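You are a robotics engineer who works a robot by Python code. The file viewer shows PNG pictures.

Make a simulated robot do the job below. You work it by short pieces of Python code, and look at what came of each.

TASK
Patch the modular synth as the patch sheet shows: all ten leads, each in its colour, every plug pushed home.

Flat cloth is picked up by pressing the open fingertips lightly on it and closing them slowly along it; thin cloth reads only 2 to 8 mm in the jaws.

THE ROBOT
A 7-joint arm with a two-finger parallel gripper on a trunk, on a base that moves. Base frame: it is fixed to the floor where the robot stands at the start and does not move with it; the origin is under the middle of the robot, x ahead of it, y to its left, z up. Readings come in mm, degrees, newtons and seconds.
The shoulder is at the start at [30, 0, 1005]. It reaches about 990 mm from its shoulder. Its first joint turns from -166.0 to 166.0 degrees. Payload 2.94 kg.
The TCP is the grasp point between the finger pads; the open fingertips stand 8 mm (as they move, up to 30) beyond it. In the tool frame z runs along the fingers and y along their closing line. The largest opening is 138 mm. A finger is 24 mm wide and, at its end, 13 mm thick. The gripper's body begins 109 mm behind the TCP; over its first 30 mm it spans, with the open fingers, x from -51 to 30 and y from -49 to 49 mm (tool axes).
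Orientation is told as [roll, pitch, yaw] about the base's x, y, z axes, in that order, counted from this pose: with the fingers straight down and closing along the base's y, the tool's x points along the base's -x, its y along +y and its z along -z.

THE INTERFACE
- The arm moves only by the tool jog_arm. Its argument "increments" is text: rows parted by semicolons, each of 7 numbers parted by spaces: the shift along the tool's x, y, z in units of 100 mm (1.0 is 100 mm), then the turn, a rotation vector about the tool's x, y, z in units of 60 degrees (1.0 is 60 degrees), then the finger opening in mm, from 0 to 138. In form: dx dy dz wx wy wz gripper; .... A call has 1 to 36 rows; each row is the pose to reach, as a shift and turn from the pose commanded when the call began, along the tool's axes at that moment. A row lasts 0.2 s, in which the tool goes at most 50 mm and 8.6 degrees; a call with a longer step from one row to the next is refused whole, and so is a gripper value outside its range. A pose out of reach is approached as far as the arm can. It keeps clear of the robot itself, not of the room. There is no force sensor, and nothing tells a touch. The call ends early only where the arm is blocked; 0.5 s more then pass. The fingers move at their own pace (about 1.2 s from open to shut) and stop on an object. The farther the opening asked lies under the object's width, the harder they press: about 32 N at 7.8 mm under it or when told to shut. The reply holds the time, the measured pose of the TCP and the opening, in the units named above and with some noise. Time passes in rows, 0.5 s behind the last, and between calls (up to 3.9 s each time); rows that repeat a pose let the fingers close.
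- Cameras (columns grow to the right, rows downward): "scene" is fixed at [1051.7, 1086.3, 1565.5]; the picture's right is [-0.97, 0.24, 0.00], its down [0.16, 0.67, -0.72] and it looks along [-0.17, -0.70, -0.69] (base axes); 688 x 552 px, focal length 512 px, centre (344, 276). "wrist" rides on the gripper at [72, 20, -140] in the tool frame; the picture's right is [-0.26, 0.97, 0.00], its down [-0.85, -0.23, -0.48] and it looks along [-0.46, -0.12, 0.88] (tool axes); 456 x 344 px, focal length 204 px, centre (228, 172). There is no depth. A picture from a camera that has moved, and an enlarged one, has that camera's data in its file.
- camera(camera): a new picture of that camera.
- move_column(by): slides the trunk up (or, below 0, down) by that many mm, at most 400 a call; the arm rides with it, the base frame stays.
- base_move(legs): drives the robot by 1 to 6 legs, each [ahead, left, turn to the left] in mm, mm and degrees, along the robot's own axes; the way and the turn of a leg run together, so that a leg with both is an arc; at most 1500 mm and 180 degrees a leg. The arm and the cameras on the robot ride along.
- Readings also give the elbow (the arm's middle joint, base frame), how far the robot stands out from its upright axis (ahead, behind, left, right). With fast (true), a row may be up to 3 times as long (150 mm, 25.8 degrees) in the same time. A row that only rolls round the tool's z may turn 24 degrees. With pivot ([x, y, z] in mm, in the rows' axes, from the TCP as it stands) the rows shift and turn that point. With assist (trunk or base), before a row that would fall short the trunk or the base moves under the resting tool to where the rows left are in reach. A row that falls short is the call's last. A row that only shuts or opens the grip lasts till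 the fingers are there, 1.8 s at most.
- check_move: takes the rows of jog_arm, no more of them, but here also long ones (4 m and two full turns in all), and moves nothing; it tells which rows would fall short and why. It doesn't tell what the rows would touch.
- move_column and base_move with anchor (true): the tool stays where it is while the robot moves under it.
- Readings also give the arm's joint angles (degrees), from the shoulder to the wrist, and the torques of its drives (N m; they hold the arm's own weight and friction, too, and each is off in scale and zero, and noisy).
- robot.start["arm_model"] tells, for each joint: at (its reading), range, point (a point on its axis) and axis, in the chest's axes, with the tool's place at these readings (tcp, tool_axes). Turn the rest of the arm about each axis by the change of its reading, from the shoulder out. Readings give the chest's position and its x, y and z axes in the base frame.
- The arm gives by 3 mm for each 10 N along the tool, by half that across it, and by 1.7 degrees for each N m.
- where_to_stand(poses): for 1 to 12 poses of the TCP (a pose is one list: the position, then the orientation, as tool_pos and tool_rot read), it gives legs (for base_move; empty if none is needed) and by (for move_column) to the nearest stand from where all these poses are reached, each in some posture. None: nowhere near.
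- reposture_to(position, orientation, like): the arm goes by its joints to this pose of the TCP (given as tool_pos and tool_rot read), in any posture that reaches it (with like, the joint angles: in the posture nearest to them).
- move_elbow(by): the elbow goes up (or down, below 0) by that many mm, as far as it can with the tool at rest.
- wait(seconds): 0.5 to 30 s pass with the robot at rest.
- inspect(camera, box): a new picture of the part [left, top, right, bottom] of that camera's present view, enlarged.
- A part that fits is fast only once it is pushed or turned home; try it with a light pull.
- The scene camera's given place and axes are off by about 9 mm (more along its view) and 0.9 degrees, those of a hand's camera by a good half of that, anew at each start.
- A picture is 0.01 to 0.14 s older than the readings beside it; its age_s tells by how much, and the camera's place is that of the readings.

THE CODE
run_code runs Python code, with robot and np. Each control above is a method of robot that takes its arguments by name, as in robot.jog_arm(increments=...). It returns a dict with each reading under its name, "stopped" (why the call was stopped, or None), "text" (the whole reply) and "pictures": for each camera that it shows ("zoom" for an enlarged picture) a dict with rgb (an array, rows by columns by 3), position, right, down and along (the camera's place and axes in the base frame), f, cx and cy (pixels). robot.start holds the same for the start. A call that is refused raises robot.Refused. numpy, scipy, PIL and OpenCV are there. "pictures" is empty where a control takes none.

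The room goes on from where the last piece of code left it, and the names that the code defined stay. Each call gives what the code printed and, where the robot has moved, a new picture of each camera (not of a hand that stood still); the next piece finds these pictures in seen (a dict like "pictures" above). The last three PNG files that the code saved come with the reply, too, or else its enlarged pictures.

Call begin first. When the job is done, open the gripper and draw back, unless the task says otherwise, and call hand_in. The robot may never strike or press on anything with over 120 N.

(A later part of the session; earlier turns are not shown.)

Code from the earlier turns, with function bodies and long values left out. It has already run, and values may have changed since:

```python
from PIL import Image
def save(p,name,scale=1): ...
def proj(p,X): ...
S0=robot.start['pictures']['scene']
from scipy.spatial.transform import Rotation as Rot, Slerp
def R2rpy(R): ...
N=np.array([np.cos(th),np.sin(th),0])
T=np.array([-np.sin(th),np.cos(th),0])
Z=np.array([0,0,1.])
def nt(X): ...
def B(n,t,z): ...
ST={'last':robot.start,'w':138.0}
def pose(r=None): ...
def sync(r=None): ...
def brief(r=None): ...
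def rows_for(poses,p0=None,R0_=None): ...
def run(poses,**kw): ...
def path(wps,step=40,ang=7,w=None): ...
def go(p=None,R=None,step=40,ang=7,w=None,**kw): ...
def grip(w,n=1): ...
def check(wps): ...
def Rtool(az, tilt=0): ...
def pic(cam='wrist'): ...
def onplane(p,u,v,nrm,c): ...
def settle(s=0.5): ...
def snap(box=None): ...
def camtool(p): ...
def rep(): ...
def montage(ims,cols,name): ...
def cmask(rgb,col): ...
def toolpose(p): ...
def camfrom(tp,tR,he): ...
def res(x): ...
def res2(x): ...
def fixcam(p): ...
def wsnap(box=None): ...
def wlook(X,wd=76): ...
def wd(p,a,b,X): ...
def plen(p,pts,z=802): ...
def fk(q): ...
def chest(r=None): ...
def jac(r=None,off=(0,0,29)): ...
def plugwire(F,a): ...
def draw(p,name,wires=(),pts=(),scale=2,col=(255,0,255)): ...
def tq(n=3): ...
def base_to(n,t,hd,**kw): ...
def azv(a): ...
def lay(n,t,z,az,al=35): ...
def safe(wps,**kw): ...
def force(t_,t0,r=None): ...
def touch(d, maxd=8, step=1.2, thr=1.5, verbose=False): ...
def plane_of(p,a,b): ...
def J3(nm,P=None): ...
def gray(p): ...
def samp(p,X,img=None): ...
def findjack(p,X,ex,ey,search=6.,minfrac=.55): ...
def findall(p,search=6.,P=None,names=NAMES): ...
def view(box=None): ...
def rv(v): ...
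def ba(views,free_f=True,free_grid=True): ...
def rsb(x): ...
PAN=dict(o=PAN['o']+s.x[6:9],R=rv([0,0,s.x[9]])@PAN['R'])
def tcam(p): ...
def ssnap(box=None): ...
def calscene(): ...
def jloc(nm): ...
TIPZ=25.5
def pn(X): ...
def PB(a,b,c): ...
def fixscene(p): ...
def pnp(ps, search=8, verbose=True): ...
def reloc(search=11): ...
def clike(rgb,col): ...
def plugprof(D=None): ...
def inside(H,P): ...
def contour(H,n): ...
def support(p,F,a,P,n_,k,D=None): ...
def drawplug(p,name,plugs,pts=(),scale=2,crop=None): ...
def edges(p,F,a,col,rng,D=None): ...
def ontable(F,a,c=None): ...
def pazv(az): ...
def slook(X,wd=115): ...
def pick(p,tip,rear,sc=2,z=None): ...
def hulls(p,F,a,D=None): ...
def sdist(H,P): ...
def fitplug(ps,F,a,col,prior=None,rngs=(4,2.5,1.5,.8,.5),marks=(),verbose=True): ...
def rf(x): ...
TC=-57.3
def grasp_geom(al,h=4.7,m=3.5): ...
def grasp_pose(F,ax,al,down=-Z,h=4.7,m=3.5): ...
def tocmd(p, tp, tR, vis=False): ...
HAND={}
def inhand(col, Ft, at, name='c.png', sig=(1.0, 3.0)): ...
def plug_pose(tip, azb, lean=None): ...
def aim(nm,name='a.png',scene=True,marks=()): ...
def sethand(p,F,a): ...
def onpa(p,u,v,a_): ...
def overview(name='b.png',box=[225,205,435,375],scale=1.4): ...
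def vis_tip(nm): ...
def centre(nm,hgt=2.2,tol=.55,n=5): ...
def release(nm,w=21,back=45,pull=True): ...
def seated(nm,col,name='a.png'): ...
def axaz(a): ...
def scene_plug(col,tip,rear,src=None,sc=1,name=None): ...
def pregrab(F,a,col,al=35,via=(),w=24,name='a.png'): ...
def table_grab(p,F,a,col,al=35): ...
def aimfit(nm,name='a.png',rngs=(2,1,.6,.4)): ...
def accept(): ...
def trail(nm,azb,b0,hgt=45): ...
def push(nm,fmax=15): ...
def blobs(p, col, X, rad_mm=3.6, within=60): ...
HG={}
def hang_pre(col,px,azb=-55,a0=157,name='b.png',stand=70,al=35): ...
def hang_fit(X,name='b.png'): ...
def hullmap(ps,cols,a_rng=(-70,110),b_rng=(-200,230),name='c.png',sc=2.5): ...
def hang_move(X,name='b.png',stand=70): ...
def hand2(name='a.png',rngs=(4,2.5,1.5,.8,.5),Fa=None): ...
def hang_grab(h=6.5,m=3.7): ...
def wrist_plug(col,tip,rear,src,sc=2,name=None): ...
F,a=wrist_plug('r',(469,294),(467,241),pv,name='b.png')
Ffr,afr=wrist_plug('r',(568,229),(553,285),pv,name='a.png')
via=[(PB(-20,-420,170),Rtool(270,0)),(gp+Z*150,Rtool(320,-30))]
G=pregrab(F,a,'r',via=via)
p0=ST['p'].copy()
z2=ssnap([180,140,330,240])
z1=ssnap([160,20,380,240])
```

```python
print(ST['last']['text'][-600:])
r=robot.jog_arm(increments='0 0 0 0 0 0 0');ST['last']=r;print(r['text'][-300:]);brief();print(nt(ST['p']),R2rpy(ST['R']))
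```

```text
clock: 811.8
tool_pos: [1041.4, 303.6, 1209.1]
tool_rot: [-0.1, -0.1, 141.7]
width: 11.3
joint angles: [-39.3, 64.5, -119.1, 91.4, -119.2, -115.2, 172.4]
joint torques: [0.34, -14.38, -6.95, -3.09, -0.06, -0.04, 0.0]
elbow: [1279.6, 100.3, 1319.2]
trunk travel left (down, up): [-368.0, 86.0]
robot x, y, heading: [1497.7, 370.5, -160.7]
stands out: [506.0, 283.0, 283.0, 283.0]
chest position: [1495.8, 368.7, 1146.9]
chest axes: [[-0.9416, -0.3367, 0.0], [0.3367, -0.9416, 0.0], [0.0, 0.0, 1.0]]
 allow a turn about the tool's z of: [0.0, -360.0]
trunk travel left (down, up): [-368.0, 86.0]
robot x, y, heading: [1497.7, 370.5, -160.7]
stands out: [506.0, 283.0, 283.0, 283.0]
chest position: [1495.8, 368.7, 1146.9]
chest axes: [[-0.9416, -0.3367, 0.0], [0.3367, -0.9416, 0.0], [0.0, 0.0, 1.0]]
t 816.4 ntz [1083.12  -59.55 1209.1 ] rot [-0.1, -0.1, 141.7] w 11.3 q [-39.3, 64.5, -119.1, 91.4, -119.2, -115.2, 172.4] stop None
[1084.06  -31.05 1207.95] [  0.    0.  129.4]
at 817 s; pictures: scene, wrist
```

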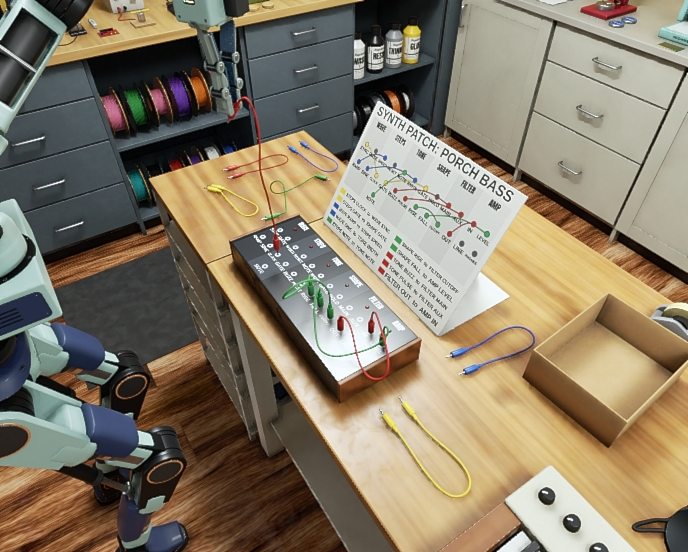

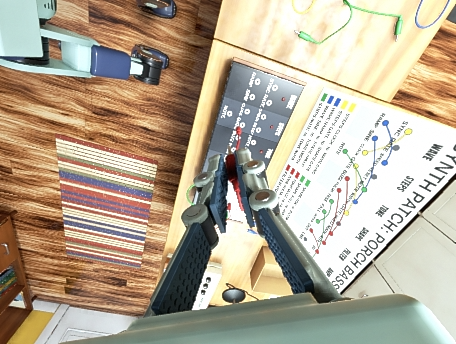

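```python
def run(poses,**kw):
    r=None
    for i in range(0,len(poses),36):
        ch=poses[i:i+36]
        r=robot.jog_arm(increments=rows_for(ch),**kw); ST['last']=r;ST['w']=ch[-1][2]
        if r['stopped']:
            print('STOPPED',r['stopped']); sync(r); raise RuntimeError('stopped')
        p,R=pose(r);dp=np.linalg.norm(p-ch[-1][0]);da=np.degrees(Rot.from_matrix(R.T@ch[-1][1]).magnitude())
        if 'short' in r['text'] or dp>13 or da>2.5:
            print('SHORT',dp,da,r['text']);settle();sync();raise RuntimeError('short')
        ST['p'],ST['R']=ch[-1][0].copy(),ch[-1][1].copy()
    return r
sync()
safe([(B(1060,-250,1230),Rtool(190,0)),(B(1040,-460,1260),Rtool(215,0))],step=20,ang=5);settle(1);brief()
def repost(p,R,like):
    r=robot.reposture_to(position=[float(x) for x in p],orientation=[float(x) for x in R2rpy(R)],like=like);ST['last']=r;print(r['stopped']);settle(1);brief();ST['p'],ST['R']=np.array(p,float),R.copy()
    assert np.linalg.norm(pose()[0]-p)<6
repost(B(1040,-460,1260),Rtool(215,0),[-33,20,0,75,0,85,0])
```

```text
t 825.9 ntz [1036.89 -458.76 1263.  ] rot [0.1, -0.3, -125.7] w 11.3 q [-61.5, 49.9, -85.5, 46.7, -123.5, -113.3, 154.8] stop None
Traceback (most recent call last):
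  File "code88", line 19, in <module>
    repost(B(1040,-460,1260),Rtool(215,0),[-33,20,0,75,0,85,0])
    ~~~~~~^^^^^^^^^^^^^^^^^^^^^^^^^^^^^^^^^^^^^^^^^^^^^^^^^^^^^
  File "code88", line 17, in repost
    r=robot.reposture_to(position=[float(x) for x in p],orientation=[float(x) for x in R2rpy(R)],like=like);ST['last']=r;print(r['stopped']);settle(1);brief();ST['p'],ST['R']=np.array(p,float),R.copy()
Refused: it found no way there; nothing moved
at 827 s; pictures: scene, wrist
```

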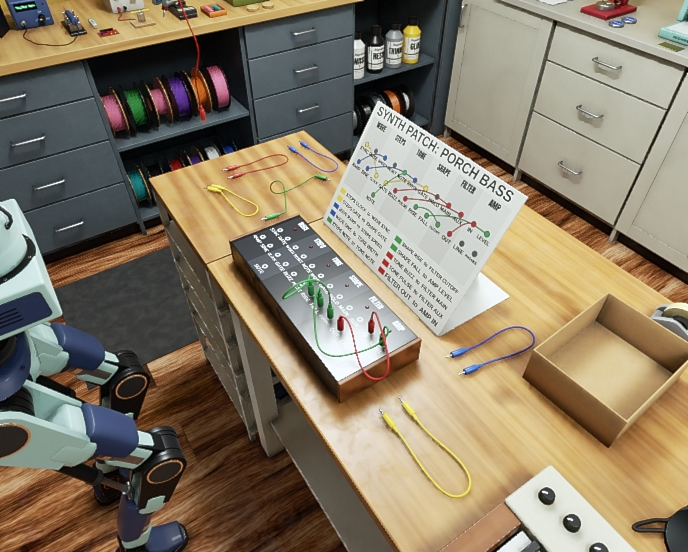

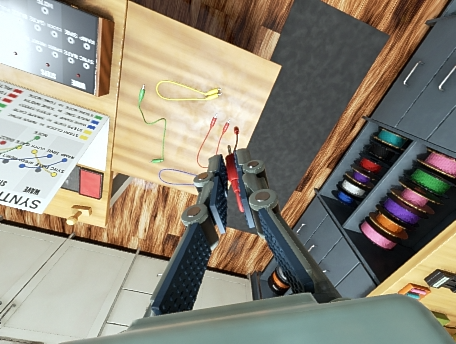

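```python
def qpose(q):
    p,R,_,_=fk(q);c,C=chest();u_,s_,vt_=np.linalg.svd(C@R);return c+C@p,u_@vt_
def qplan(qs,n=6):
    q0=np.array(ST['last']['joint angles'],float)
    for q1 in qs:
        for s_ in np.linspace(0,1,n)[1:]:
            p,R=qpose(q0+(np.array(q1)-q0)*s_);print(nt(p).round(),'z',nt(R[:,2]),'x',nt(R[:,0]))
        q0=np.array(q1,float);print()
def qgo(q1,step=4):
    q0=np.array(ST['last']['joint angles'],float);q1=np.array(q1,float);n=int(np.ceil(np.abs(q1-q0).max()/step))
    p0,R0_=qpose(q0);dp=ST['p']-p0;dR=ST['R']@R0_.T;wp=[]
    for s_ in np.linspace(0,1,n+1)[1:]:
        p,R=qpose(q0+(q1-q0)*s_);wp.append((p+dp,dR@R))
    run(path(wp,step=35,ang=7));settle();brief()
Q1=[-75,45,-40,75,-135,-60,140];Q2=[-65,35,-15,85,-140,30,140];Q3=[-55,35,0,85,-20,35,30];Q4=[-40,20,0,80,0,80,0]
qplan([Q1,Q2,Q3,Q4],4)
```

```text
[1028. -532. 1190.] z [-0.03 -0.14 -0.99] x [ 0.71  0.7  -0.12]
[1059. -615. 1110.] z [-0.04 -0.23 -0.97] x [ 0.56  0.8  -0.21]
[1135. -694. 1033.] z [-0.02 -0.3  -0.95] x [ 0.39  0.88 -0.29]

[1050. -745. 1073.] z [-0.37 -0.51 -0.78] x [ 0.32  0.71 -0.62]
[ 987. -768. 1160.] z [-0.66 -0.6  -0.45] x [ 0.15  0.48 -0.87]
[ 960. -753. 1274.] z [-0.83 -0.55 -0.04] x [-0.1   0.22 -0.97]

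[ 940. -687. 1202.] z [-0.91 -0.31 -0.29] x [ 0.17  0.35 -0.92]
[ 981. -654. 1107.] z [-0.75 -0.18 -0.63] x [ 0.5   0.46 -0.73]
[1075. -673. 1039.] z [-0.41 -0.25 -0.88] x [ 0.67  0.57 -0.48]

[1067. -599. 1079.] z [-0.32 -0.11 -0.94] x [ 0.74  0.59 -0.33]
[1083. -533. 1124.] z [-0.18 -0.03 -0.98] x [ 0.78  0.61 -0.16]
[1117. -476. 1175.] z [ 0. -0. -1.] x [ 0.76  0.65 -0.  ]
at 827 s; pictures: none, as the robot has not moved
```

```python
safe([(B(1120,-620,1240),Rtool(290,0)),(B(1150,-700,1200),Rtool(380,-8))],step=20,ang=6);settle();brief()
q=ST['last']['joint angles']
Q1=[-78,45,-35,85,-140,-45,-35];Q2=[-68,45,-15,90,-145,25,-35];Q3=[-62,45,0,90,-25,28,-150];Q4=[-62,20,0,80,0,80,-130]
qplan([Q1,Q2,Q3,Q4],4)
```

```text
t 834.1 ntz [1146.96 -698.64 1199.4 ] rot [-0.2, 8.2, 39.1] w 11.3 q [-74.8, 56.2, -69.1, 30.6, -128.1, -101.6, 24.2] stop None
[1110. -710. 1142.] z [-0.11 -0.2  -0.97] x [-0.84 -0.51  0.2 ]
[1110. -706. 1058.] z [-0.11 -0.26 -0.96] x [-0.68 -0.69  0.26]
[1153. -686.  967.] z [-0.11 -0.26 -0.96] x [-0.42 -0.86  0.29]

[1091. -728.  977.] z [-0.37 -0.42 -0.83] x [-0.35 -0.77  0.54]
[1041. -760. 1014.] z [-0.58 -0.53 -0.61] x [-0.22 -0.63  0.75]
[1010. -775. 1074.] z [-0.74 -0.59 -0.33] x [-0.04 -0.45  0.89]

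[1008. -723. 1024.] z [-0.79 -0.37 -0.49] x [-0.23 -0.57  0.79]
[1060. -686.  954.] z [-0.64 -0.21 -0.74] x [-0.45 -0.68  0.58]
[1159. -689.  903.] z [-0.33 -0.19 -0.93] x [-0.55 -0.76  0.35]

[1170. -665.  992.] z [-0.28 -0.09 -0.96] x [-0.77 -0.58  0.28]
[1209. -635. 1082.] z [-0.16 -0.03 -0.99] x [-0.91 -0.38  0.16]
[1268. -597. 1175.] z [ 0. -0. -1.] x [-0.98 -0.21 -0.  ]
at 835 s; pictures: scene, wrist
```

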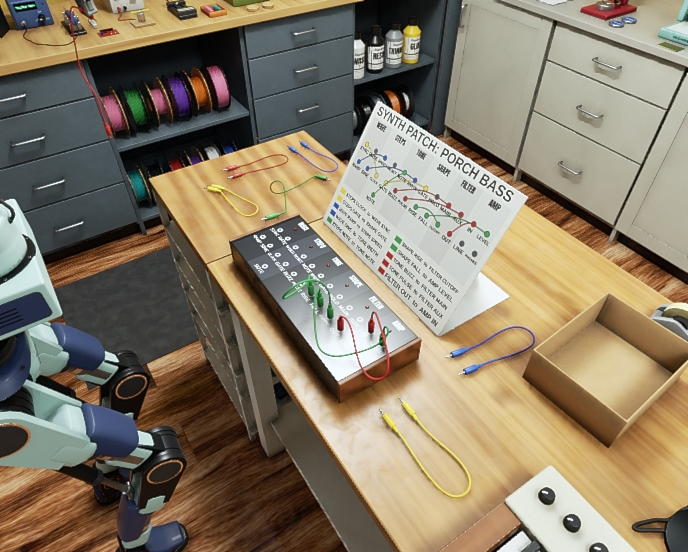

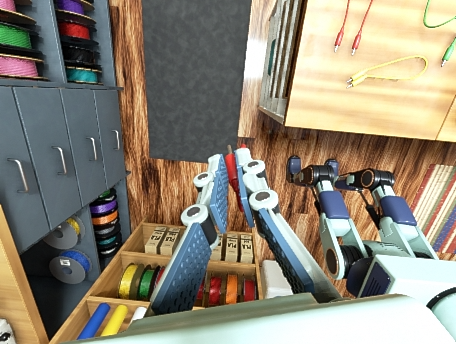

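```python
for Q in (Q1,Q2,Q3,Q4):
    Q=list(Q);Q[0]-=6;qgo(Q)
```

```text
t 839.2 ntz [1208.46 -722.1   967.3 ] rot [-0.6, 16.3, 89.3] w 11.3 q [-94.5, 53.7, -55.2, 84.0, -121.1, -54.7, -44.3] stop None
t 845.0 ntz [1080.   -822.54 1074.9 ] rot [43.2, 63.1, 110.7] w 11.3 q [-105.6, 71.1, -72.7, 90.5, -30.1, -22.8, -106.0] stop None
t 850.6 ntz [1215.29 -721.96  901.  ] rot [8.9, 21.0, 79.8] w 11.3 q [-60.7, 45.6, 10.5, 90.4, -39.5, 30.2, -139.6] stop None
t 855.0 ntz [1315.09 -619.81 1171.7 ] rot [0.1, -0.4, 37.6] w 11.3 q [-55.3, 20.9, 17.2, 80.0, -5.8, 80.2, -125.4] stop None
at 855 s; pictures: scene, wrist
```

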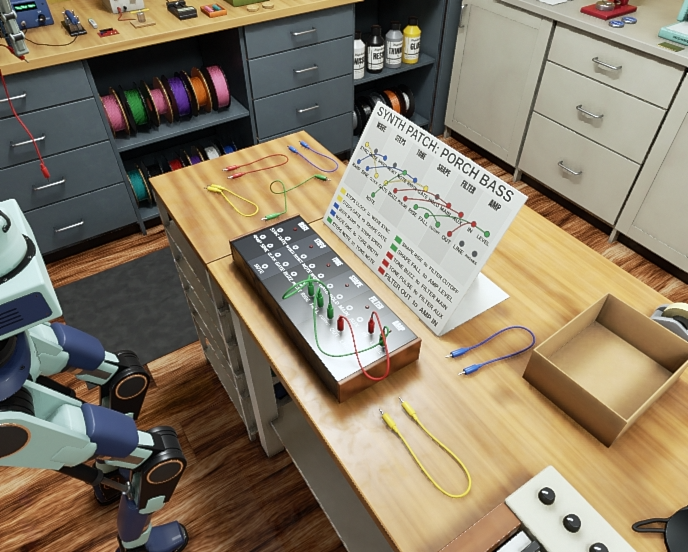

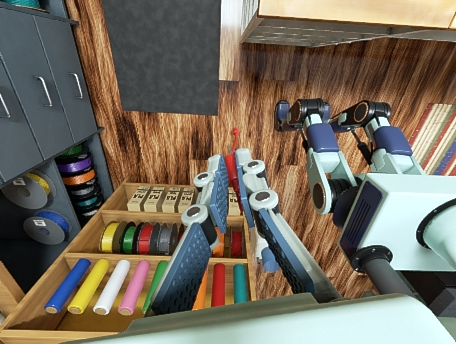

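```python
safe([(B(1250,-570,1220),Rtool(300,0)),(B(1120,-430,1230),Rtool(215,0))],step=20,ang=6)
base_to(1610,-100,180);brief()
safe([(PB(140,-200,370),Rtool(150,0)),(PB(150,-50,340),Rtool(95,15))],step=20,ang=6);settle(1);brief()
reloc()
safe([plug_pose(PB(190,60,250),270)],step=20,ang=5);settle(1);brief();hand2()
```

```text
base [1603.6  -99.5    0. ] -179.8 None [468.0, 283.0, 333.0, 283.0] chest [1549.1, 439.5, 1146.9]
t 869.7 ntz [1190.9  -379.09 1232.4 ] rot [0.1, -0.5, -125.5] w 11.3 q [-46.8, 14.8, -14.3, 78.3, 3.6, 86.9, -2.0] stop None
t 877.6 ntz [1164.6    17.99 1197.5 ] rot [-0.1, -15.3, 114.4] w 11.3 q [-27.3, 4.8, -36.4, 98.8, -12.4, 74.0, 79.3] stop None
pnp n 12 shift [-0.41 -0.47 -0.12] turn [0.01 0.01 0.06] med res 0.6
panel [1015.3    70.11  858.07] -0.5040228423142497
t 883.3 ntz [1206.04  107.08 1156.3 ] rot [-1.0, -32.5, 109.4] w 11.3 q [-27.1, 2.9, -37.8, 113.1, -34.1, 63.7, 95.0] stop None
pnp n 1 shift [ 0.53  0.31 -0.01] turn [ 0.   -0.   -0.01] med res 0.0
fit F [191.54  57.92 265.08] a [  3.1 -11.2 -99.3] edges [40, 48] med 0.54
two views: F [ 2.14 -0.14 37.68] alpha 38.68695477910872
at 885 s; pictures: scene, wrist, a.png
```

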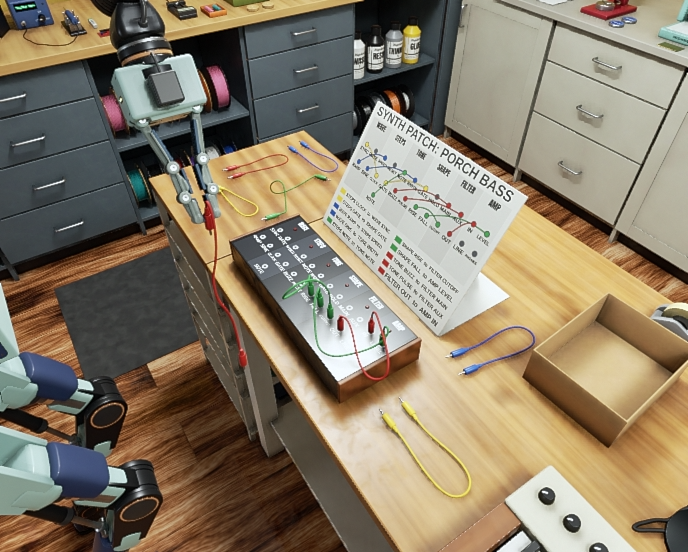

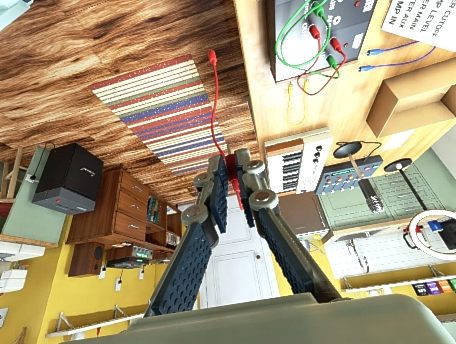

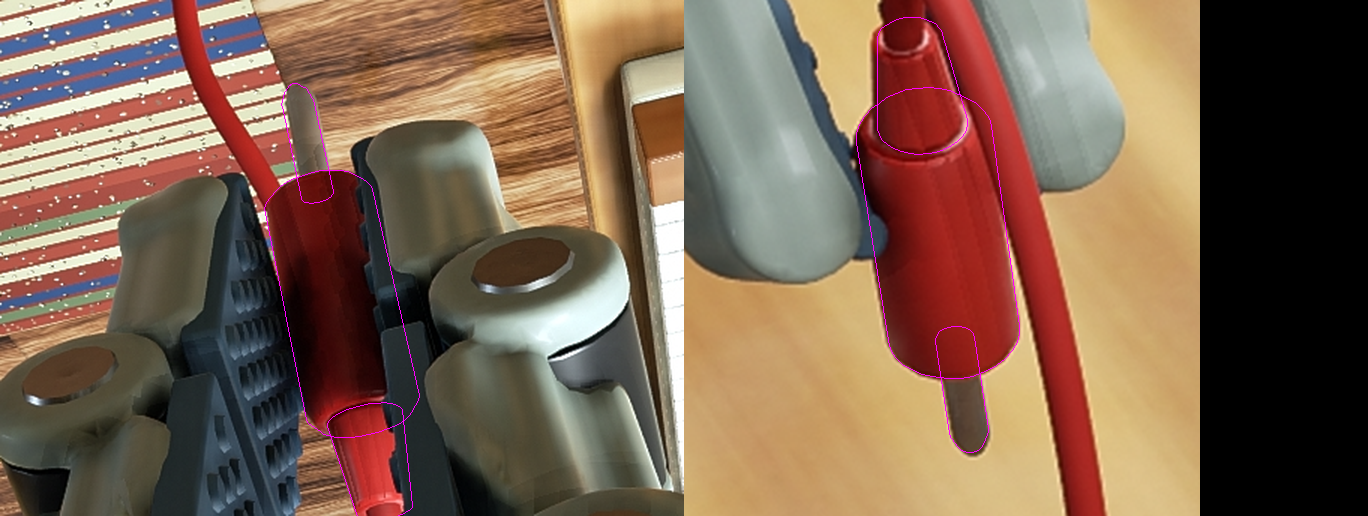

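```python
HAND['F']=np.array([1.6,.1,37.9]);HAND['a']=np.array([np.sin(np.radians(36.5)),0,np.cos(np.radians(36.5))])
trail('B5',268,-60);aimfit('B5');po=overview(box=[240,225,420,385],scale=1)
```

```text
t 903.2 ntz [1034.68   31.4   911.9 ] rot [0.2, -36.8, 106.7] w 11.3 q [-20.7, 50.5, -25.8, 90.2, -22.8, 48.5, 112.0] stop None
pnp n 12 shift [0.19 0.86 0.16] turn [ 0.03 -0.01 -0.04] med res 0.4
by hand model: tip [-0.27  0.85  8.56] axis [ -0.1    0.17 -57.3 ]
fit F [ 20.9  -16.03  21.97] a [   1.6   -0.4 -100. ] edges [34, 65] med 0.34
tip [0.12 0.91 8.17]
at 904 s; pictures: scene, wrist, a.png, b.png
```

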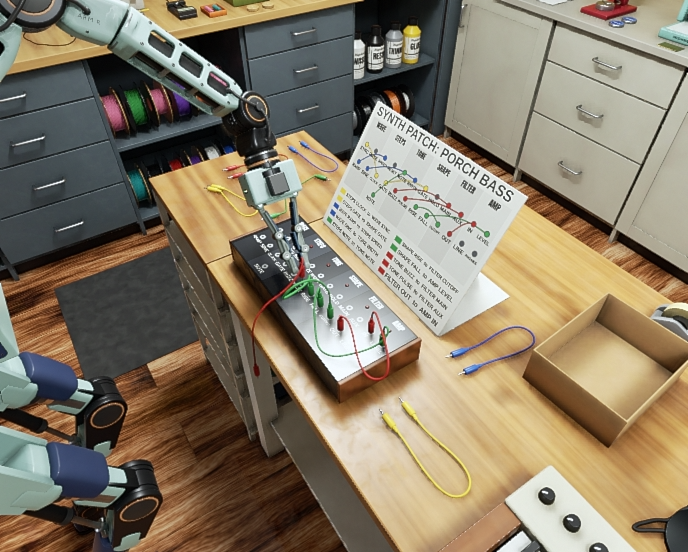

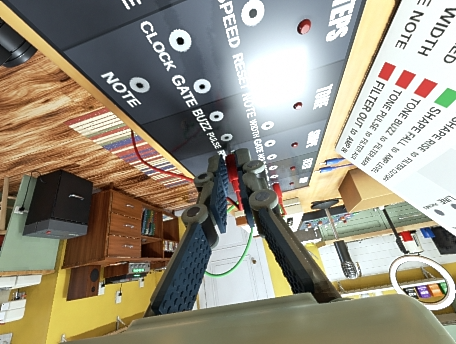

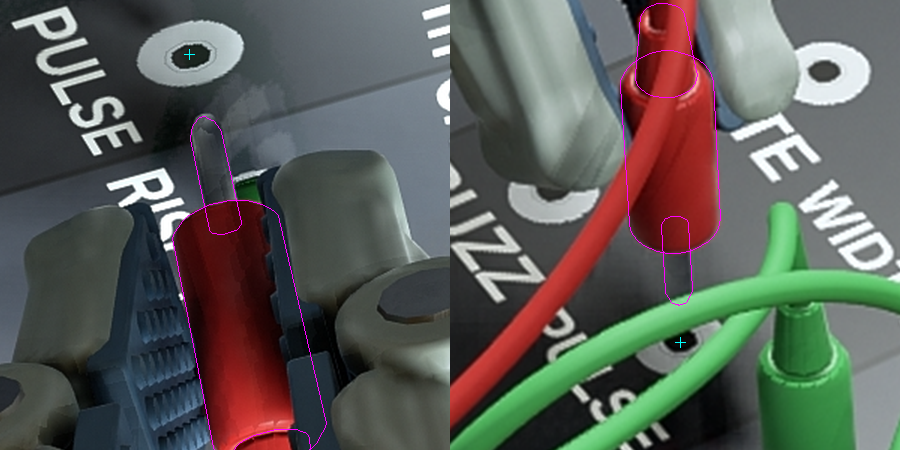

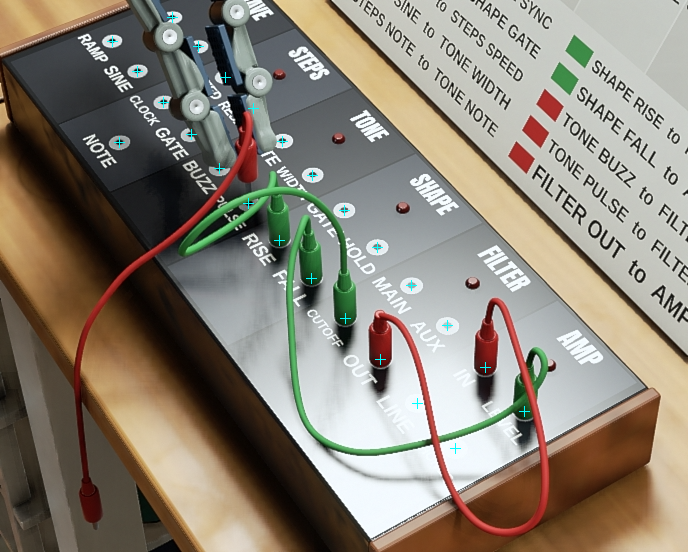

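```python
accept()
if push('B5'):
    release('B5');seated('B5','r');hang_pre('r',(257,373),azb=-40,a0=144)
```

```text
hand [ 1.7  -0.04 38.31] 36.9
centre [0.14 0.94 8.16]
centre [-0.12  0.61  3.08]
centre [0.75 0.06 1.02]
centre [0.13 0.26 2.33]
1/-1.3 5/-1.7
MISSED [-0.08 -0.07 -1.7 ] [1.64 1.69 4.56]
at 913 s; pictures: scene, wrist, 1213_zoom.png, 1220_zoom.png, 1224_zoom.png
```

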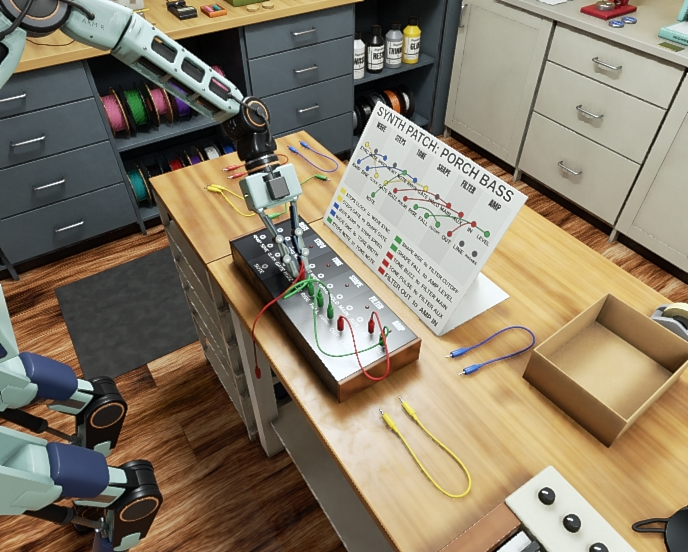

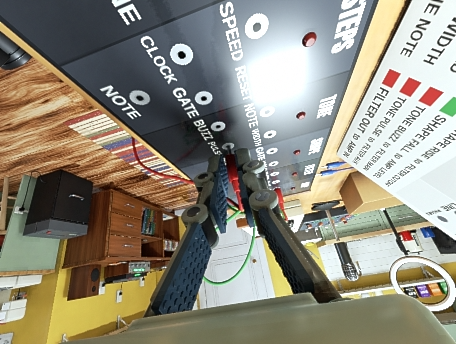

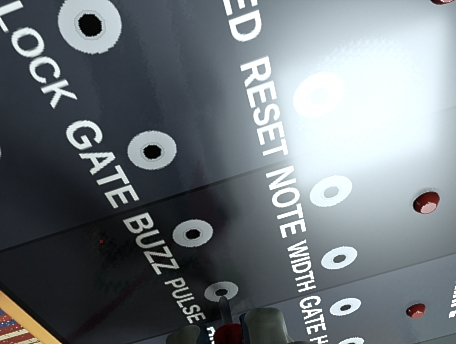

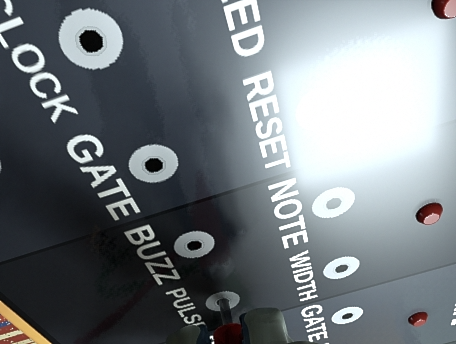

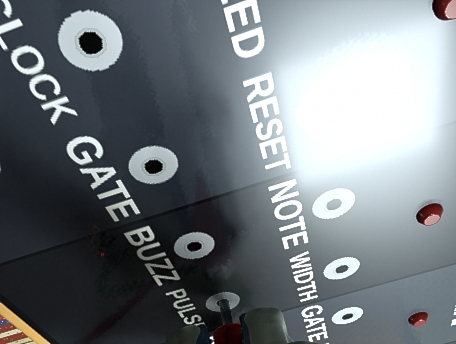

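```python
pf,pz,ps_,F,a=aim('B5');print(force(tq(3),ST['t0'])@PAN['R'])
montage([draw(pz,None,pts=[J3('B5')],scale=4)[:,:],],1,'c.png')
def crop(p,X,sc,w=450,plug=None):
    im=Image.fromarray(drawplug(p,None,plug or [],pts=[],scale=sc));u,v=proj(p,X)*sc;return np.array(im.crop((int(u-w/2),int(v-w/2),int(u+w/2),int(v+w/2))))
X=J3('B5')+Z*3
montage([crop(pz,X,4),crop(pz,X,4,plug=[(F,a)]),crop(ps_,X,6,plug=[(F,a)])],3,'c.png')
```

```text
pnp n 14 shift [-0.01  0.76 -1.73] turn [ 0.03  0.09 -0.06] med res 0.74
by hand model: tip [-0.07 -0.05 -1.73] axis [  0.99   0.16 -57.29]
[1.44 2.22 2.25]
at 914 s; pictures: scene, wrist, c.png
```

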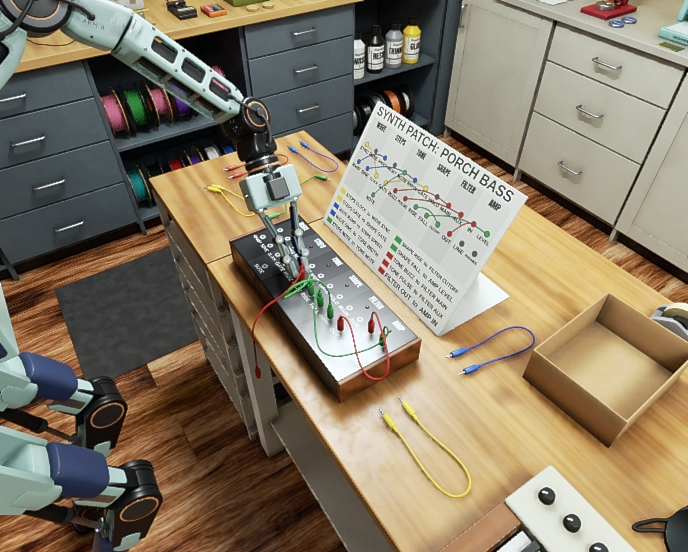

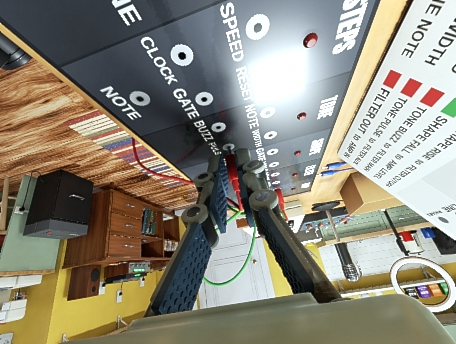

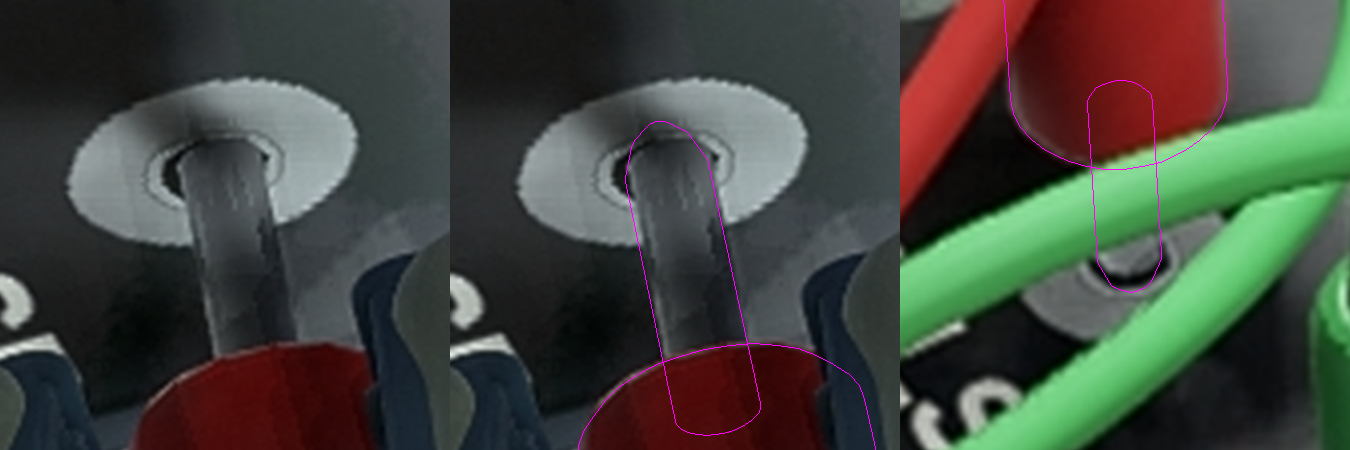

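```python
def push(nm,fmax=15,resume=False):
    if not resume:
        e=centre(nm);ST['t0']=tq(3);go(ST['p']-PAN['R']@[e[0],e[1],e[2]+2.],step=4)
    t0=ST['t0'];log=[];last=9;ok=False
    for k in range(22):
        f=force(tq(2),t0)@PAN['R'];e=vis_tip(nm);log.append('%.0f/%.1f'%(f[2],e[2]))
        if (e[2]>-.9 and f[2]>3) or (e[2]>-3 and f[2]>7): print(' '.join(log));print('MISSED',e,f);return False
        if f[2]>fmax or (e[2]<-13.2 and last-e[2]<.2 and f[2]>12.5): break
        last=e[2];lat=np.r_[f[:2],0];nl=np.linalg.norm(lat)
        adj=lat*min(.35,1/nl) if (nl>1.3 and e[2]>-8) else np.zeros(3)
        go(ST['p']+PAN['R']@(adj-[0,0,1 if (e[2]>-3 and f[2]>2) else 2]),step=4)
    print('N/depth',' '.join(log),'tip',e,'f',f);return e[2]<-13
if push('B5',resume=True):
    release('B5');seated('B5','r');hang_pre('r',(257,373),azb=-40,a0=144)
```

```text
N/depth 2/-2.8 3/-4.6 3/-7.1 5/-8.2 7/-9.1 9/-9.9 7/-12.8 8/-13.9 13/-13.9 tip [  0.28   0.1  -13.88] f [ 0.65 -1.18 13.32]
pull 3.7 N, tip [  0.37  -0.   -13.82]
B5 seat [-0.07  0.05  0.14] [ -0.32  -0.37 -57.3 ]
guess [ 144.    -13.04 -207.65]
Traceback (most recent call last):
  File "code96", line 15, in <module>
    release('B5');seated('B5','r');hang_pre('r',(257,373),azb=-40,a0=144)
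                                   ~~~~~~~~^^^^^^^^^^^^^^^^^^^^^^^^^^^^^^
  File "code66", line 24, in hang_pre
    if 'every' not in t_: raise RuntimeError(t_)
                          ^^^^^^^^^^^^^^^^^^^^^^
RuntimeError: would fall short: row 2, 3 (row 2: joint 4 at its end (1 is at the shoulder); short by 19.0 mm and 5.0 degrees; another posture of the arm reaches the last pose; with assist the robot looks for a place from which the rows are in reach)
at 935 s; pictures: scene, wrist, a.png
```

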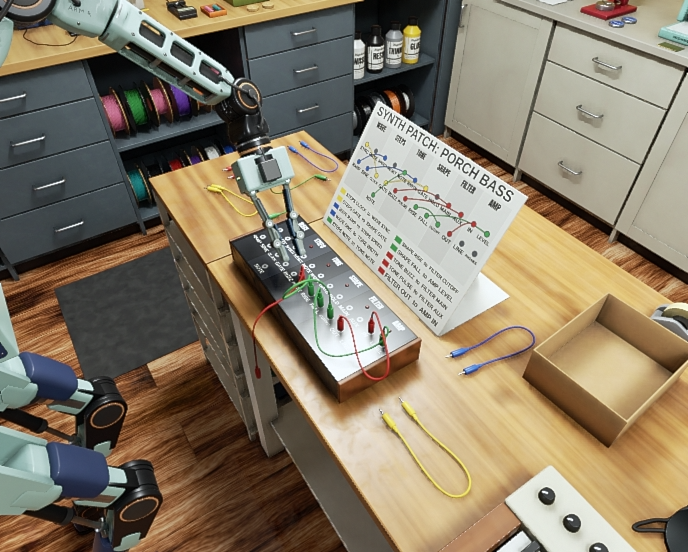

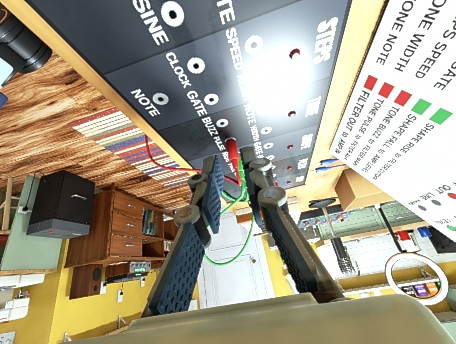

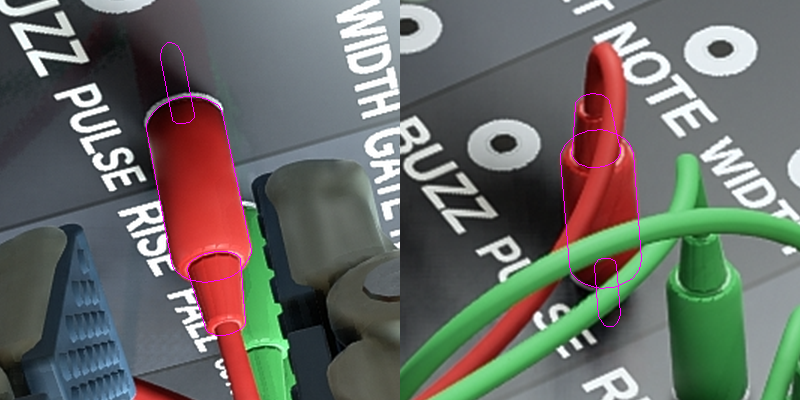

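```python
def hang_pre(col,px,azb=-40,a0=144,name='b.png',stand=65,al=35):
    sf=fixscene(dict(S0));X=onpa(sf,*px,a0);ps_=slook(X);bs=blobs(ps_,col,X)
    if bs: X=onpa(ps_,*bs[0],a0)
    else: print('no blob in scene')
    Fh=X-Z*13;print('guess',pn(Fh));gp,gR=grasp_pose(Fh,-Z,al,down=-pazv(azb),h=6);pre=gp+pazv(azb)*stand
    up=ST['p']+Z*40;b_=pn(pre)[1];R1=Rtool(100,35)
    w=[(up,ST['R']),(PB(205,b_,100),R1),(PB(215,b_,-10),Rtool(110,35)),(pre,gR)];t_=check(w+[(gp,gR)])
    if 'every' not in t_: raise RuntimeError(t_)
    run(path(w,step=25,w=40));settle(1);brief();HG.update(col=col,azb=azb,al=al)
    return hang_fit(X,name)
hang_pre('r',(257,373),azb=-40,a0=144)
```

```text
guess [ 144.    -13.05 -207.73]
t 941.0 ntz [1224.29    2.05  684.1 ] rot [-0.3, -35.2, 159.0] w 39.6 q [-70.7, 105.3, -46.3, 134.9, -19.3, -47.1, 129.6] stop None
tri [ 148.38    2.48 -171.87] [0.6, 0.6]
fit F [ 148.5     1.65 -185.89] a [   0.6   -0.4 -100. ] edges [77, 70] med 0.26
at 941 s; pictures: scene, wrist, b.png
```

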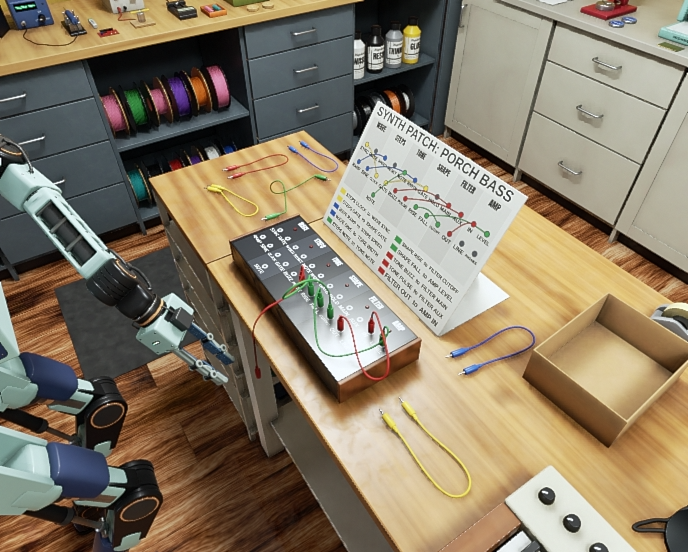

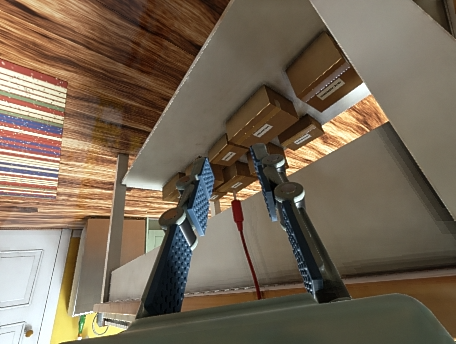

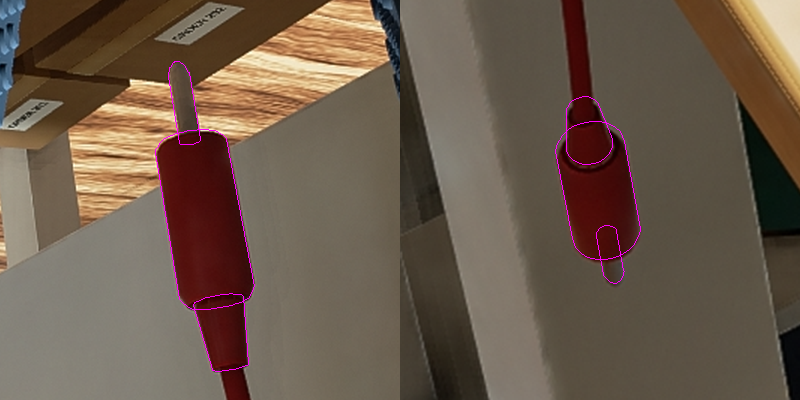

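```python
hang_grab()
safe([plug_pose(PB(190,-5,-180),-40),plug_pose(PB(190,-25,-60),-60),plug_pose(PB(170,-45,20),-75),plug_pose(PB(110,-70,60),-85),plug_pose(PB(20,-80,100),-90),plug_pose(PB(-30,-30,130),-90),plug_pose(PB(-22,60,120),-90),plug_pose(PB(-21,125,90),-90)],step=15,ang=4);settle();z1=ssnap([240,195,420,375])
safe([plug_pose(PB(-21,119,30),-90),plug_pose(J3('A9')+Z*8,-90)],step=8);settle(1);brief();aimfit('A9');z2=ssnap([240,195,420,375]);montage([z1,z2],2,'b.png')
```

```text
in tool [ 5.05 -0.17 35.64] 35.8 want [ 3.94  0.45 36.08]
width 11.6
t 963.6 ntz [995.86 171.66 914.2 ] rot [0.0, -35.9, 109.1] w 11.6 q [-3.1, 55.1, -23.5, 78.4, -23.4, 45.1, 97.0] stop None
pnp n 7 shift [ 0.38  1.28 -0.66] turn [ 0.03 -0.   -0.14] med res 0.54
by hand model: tip [0.34 1.39 8.9 ] axis [ -0.09   0.16 -57.3 ]
fit F [-20.54 119.84  23.02] a [   0.7   -1.2 -100. ] edges [34, 51] med 0.41
tip [0.56 0.68 9.22]
at 964 s; pictures: scene, wrist, a.png, b.png
```

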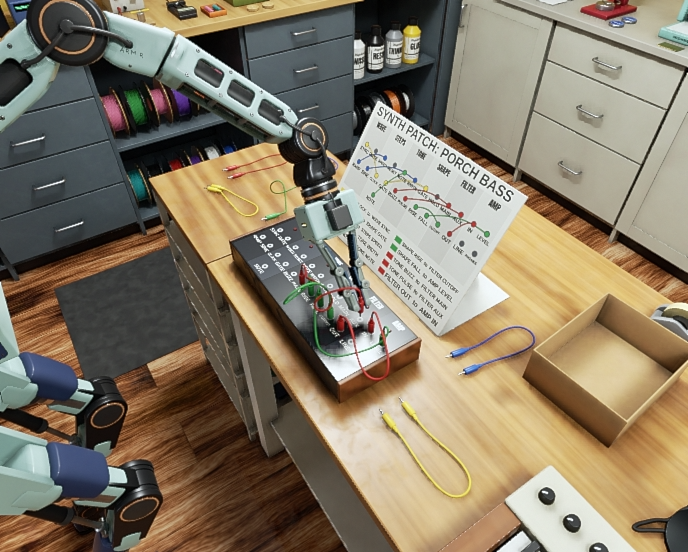

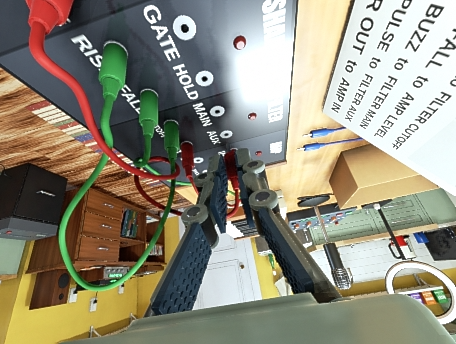

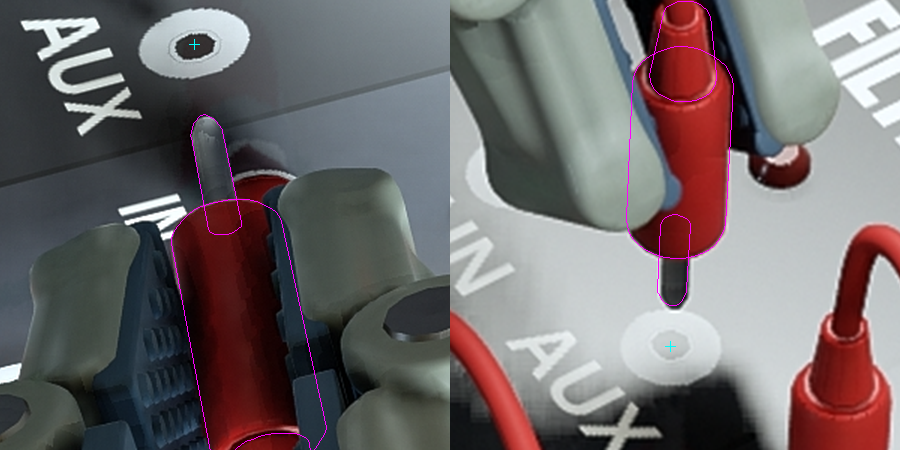

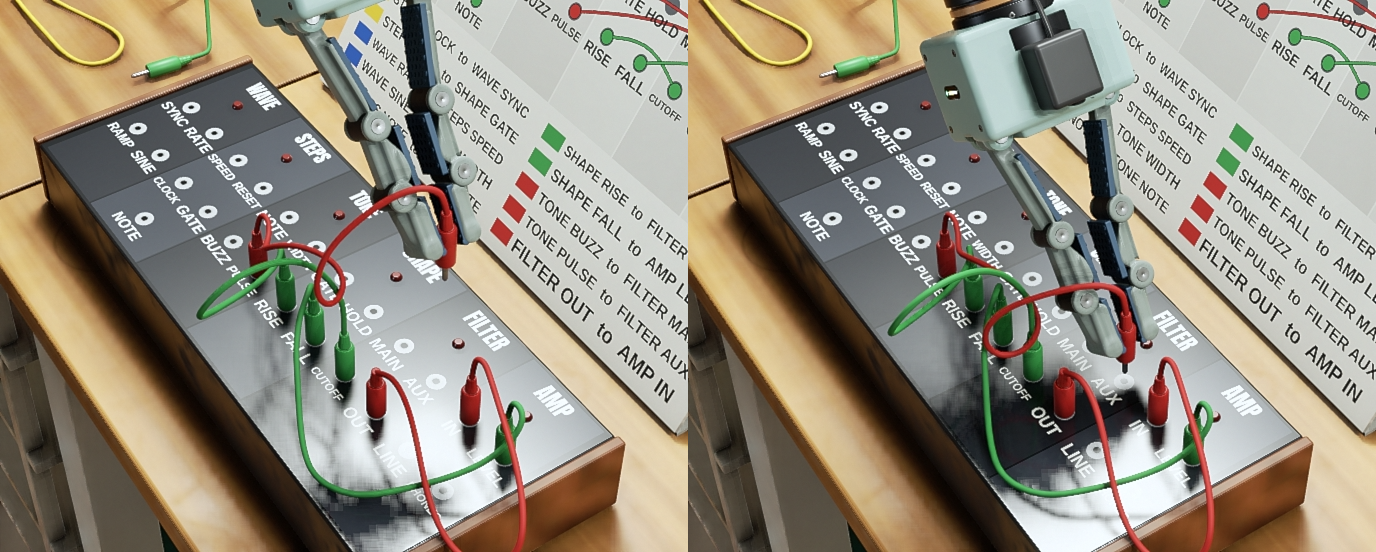

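```python
accept()
if push('A9'):
    release('A9');seated('A9','r');go(ST['p']+Z*60-N*15,step=12);settle();po=overview(box=[240,215,420,385],scale=1)
```

```text
hand [ 5.27  0.26 35.08] 36.6
centre [0.58 0.65 9.23]
centre [ 0.86 -0.    2.38]
centre [ 0.88 -0.    2.37]
centre [-1.42  0.19  1.45]
centre [-0.   -0.59  2.79]
N/depth 2/-1.2 0/-3.0 3/-4.2 2/-6.5 5/-8.0 6/-8.8 8/-9.6 7/-12.3 7/-13.8 11/-13.8 13/-13.8 tip [ -0.01  -0.48 -13.79] f [ 1.11 -0.77 13.05]
pull 2.2 N, tip [ -0.01  -0.45 -13.85]
A9 seat [-0.13 -0.25  0.06] [ -0.41  -0.01 -57.3 ]
at 996 s; pictures: scene, wrist, a.png, b.png
```

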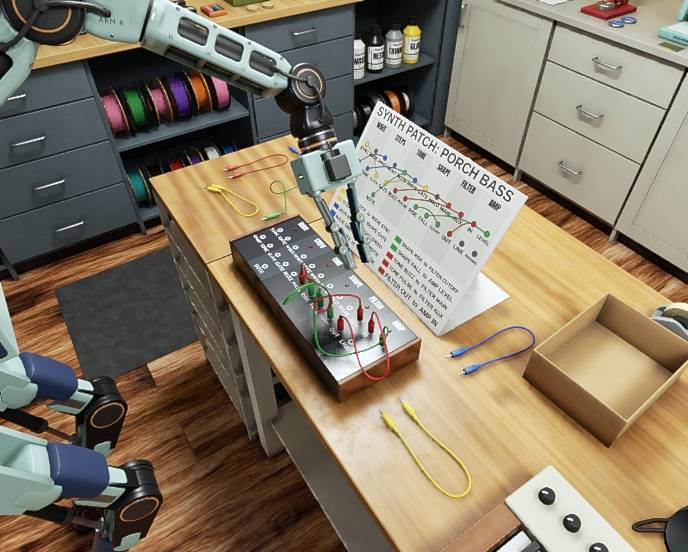

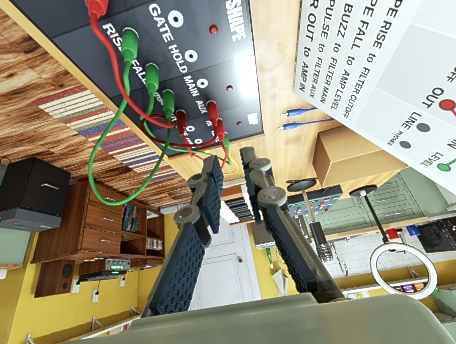

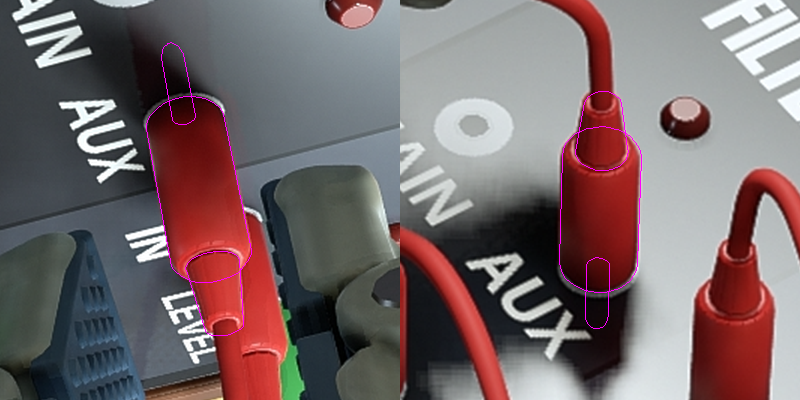

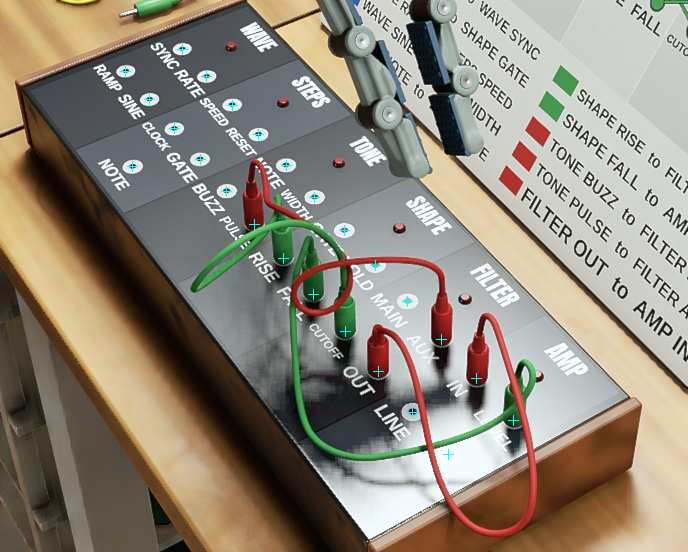

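```python
safe([(PB(0,-100,200),Rtool(120,15)),(PB(60,-250,200),Rtool(180,0))],step=30,w=60)
base_to(1550,-250,180)
safe([(PB(30,-180,170),Rtool(165,15))]);reloc()
safe([(B(960,-430,960),Rtool(176,0))]);settle(1);brief();pv=wsnap();save(pv,'b.png',2)
p=wlook(Ffr-afr*10,76);F,a=fitplug([p],Ffr,afr,'r',prior=ontable);drawplug(p,'a.png',[(F,a)],scale=1);print(axaz(a))
```

```text
base [1557.62 -251.14    0.  ] -179.6 None [585.0, 283.0, 283.0, 283.0] chest [1548.5, 281.7, 1148.0]
pnp n 16 shift [ 0.27  1.4  -0.67] turn [-0.   -0.07 -0.01] med res 0.45
panel [1014.97   68.71  858.74] -0.4906791886621028
t 1008.5 ntz [ 959.95 -430.08  961.2 ] rot [0.2, 0.1, -164.4] w 59.5 q [-11.5, 44.0, 9.1, 77.1, -7.0, 59.4, 25.9] stop None
fit F [ -45.19 -512.69  -51.45] a [99.7 -7.6  0. ] edges [73] med 0.23
-4.870778734966268
at 1008 s; pictures: scene, wrist, b.png, a.png
```

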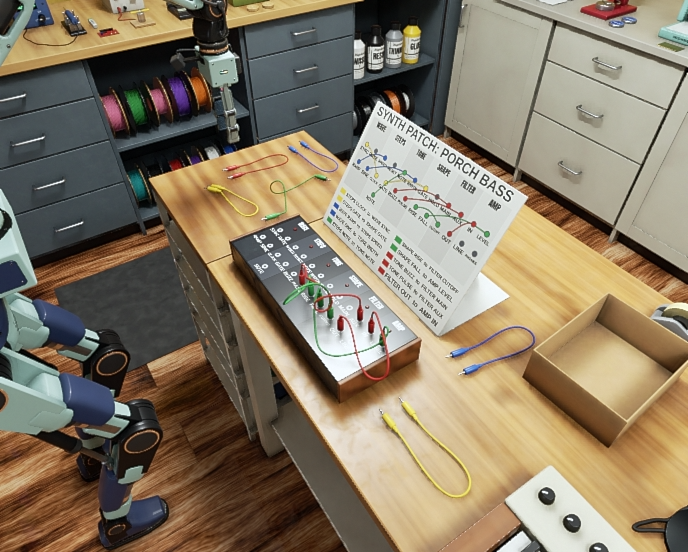

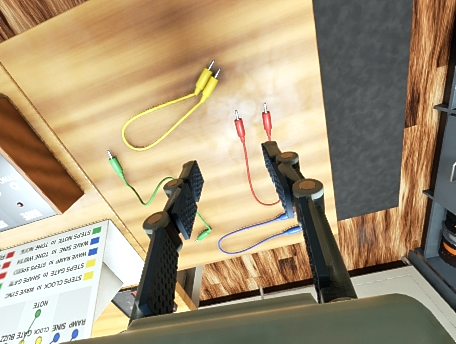

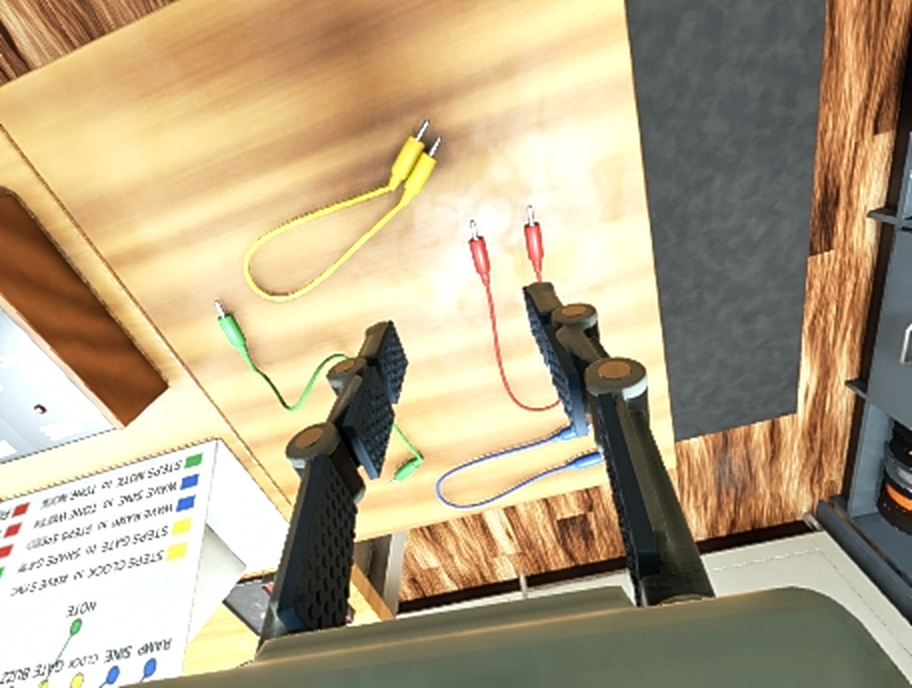

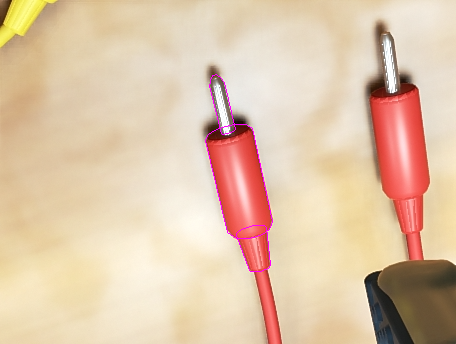

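```python
def vgrab(p,F,a,azt,w=24,s=13):
    c=F-a*s;gp=c.copy();gp[2]=PAN['o'][2]+TC+TIPZ+2;cp,cR=tocmd(p,gp,Rtool(azt,0))
    safe([(cp+Z*40,cR),(cp+Z*4,cR)],step=15,w=w);d,f=touch(-Z,10);print('touch',round(d,1),round(f,1))
    if f==0: raise RuntimeError('no touch')
    go(ST['p']+Z*(.7+.3*f));grip(15);grip(0);print('width',ST['last']['width']);return ST['p'][2]
def vplace(wps,z0):
    safe([(np.r_[ST['p'][:2],z0+12],None)]+[(B(n,t,z0+h),Rtool(az,0)) for n,t,az,h in wps],step=10,ang=5)
    go(np.r_[ST['p'][:2],z0+.5],step=4);settle();grip(26);go(ST['p']+Z*70,step=12);settle(1)
z0=vgrab(p,F,a,axaz(a)+180)
vplace([(965,-405,85,12)],z0);brief();pv=wsnap([128,70,328,221]);save(pv,'b.png',2)
```

```text
touch 4.8 2.5
width 11.4
t 1027.9 ntz [ 963.22 -405.15  899.2 ] rot [0.0, 0.2, 104.4] w 26.4 q [-23.9, 48.0, -13.8, 81.9, 13.2, 51.7, 101.8] stop None
at 1028 s; pictures: scene, wrist, b.png
```

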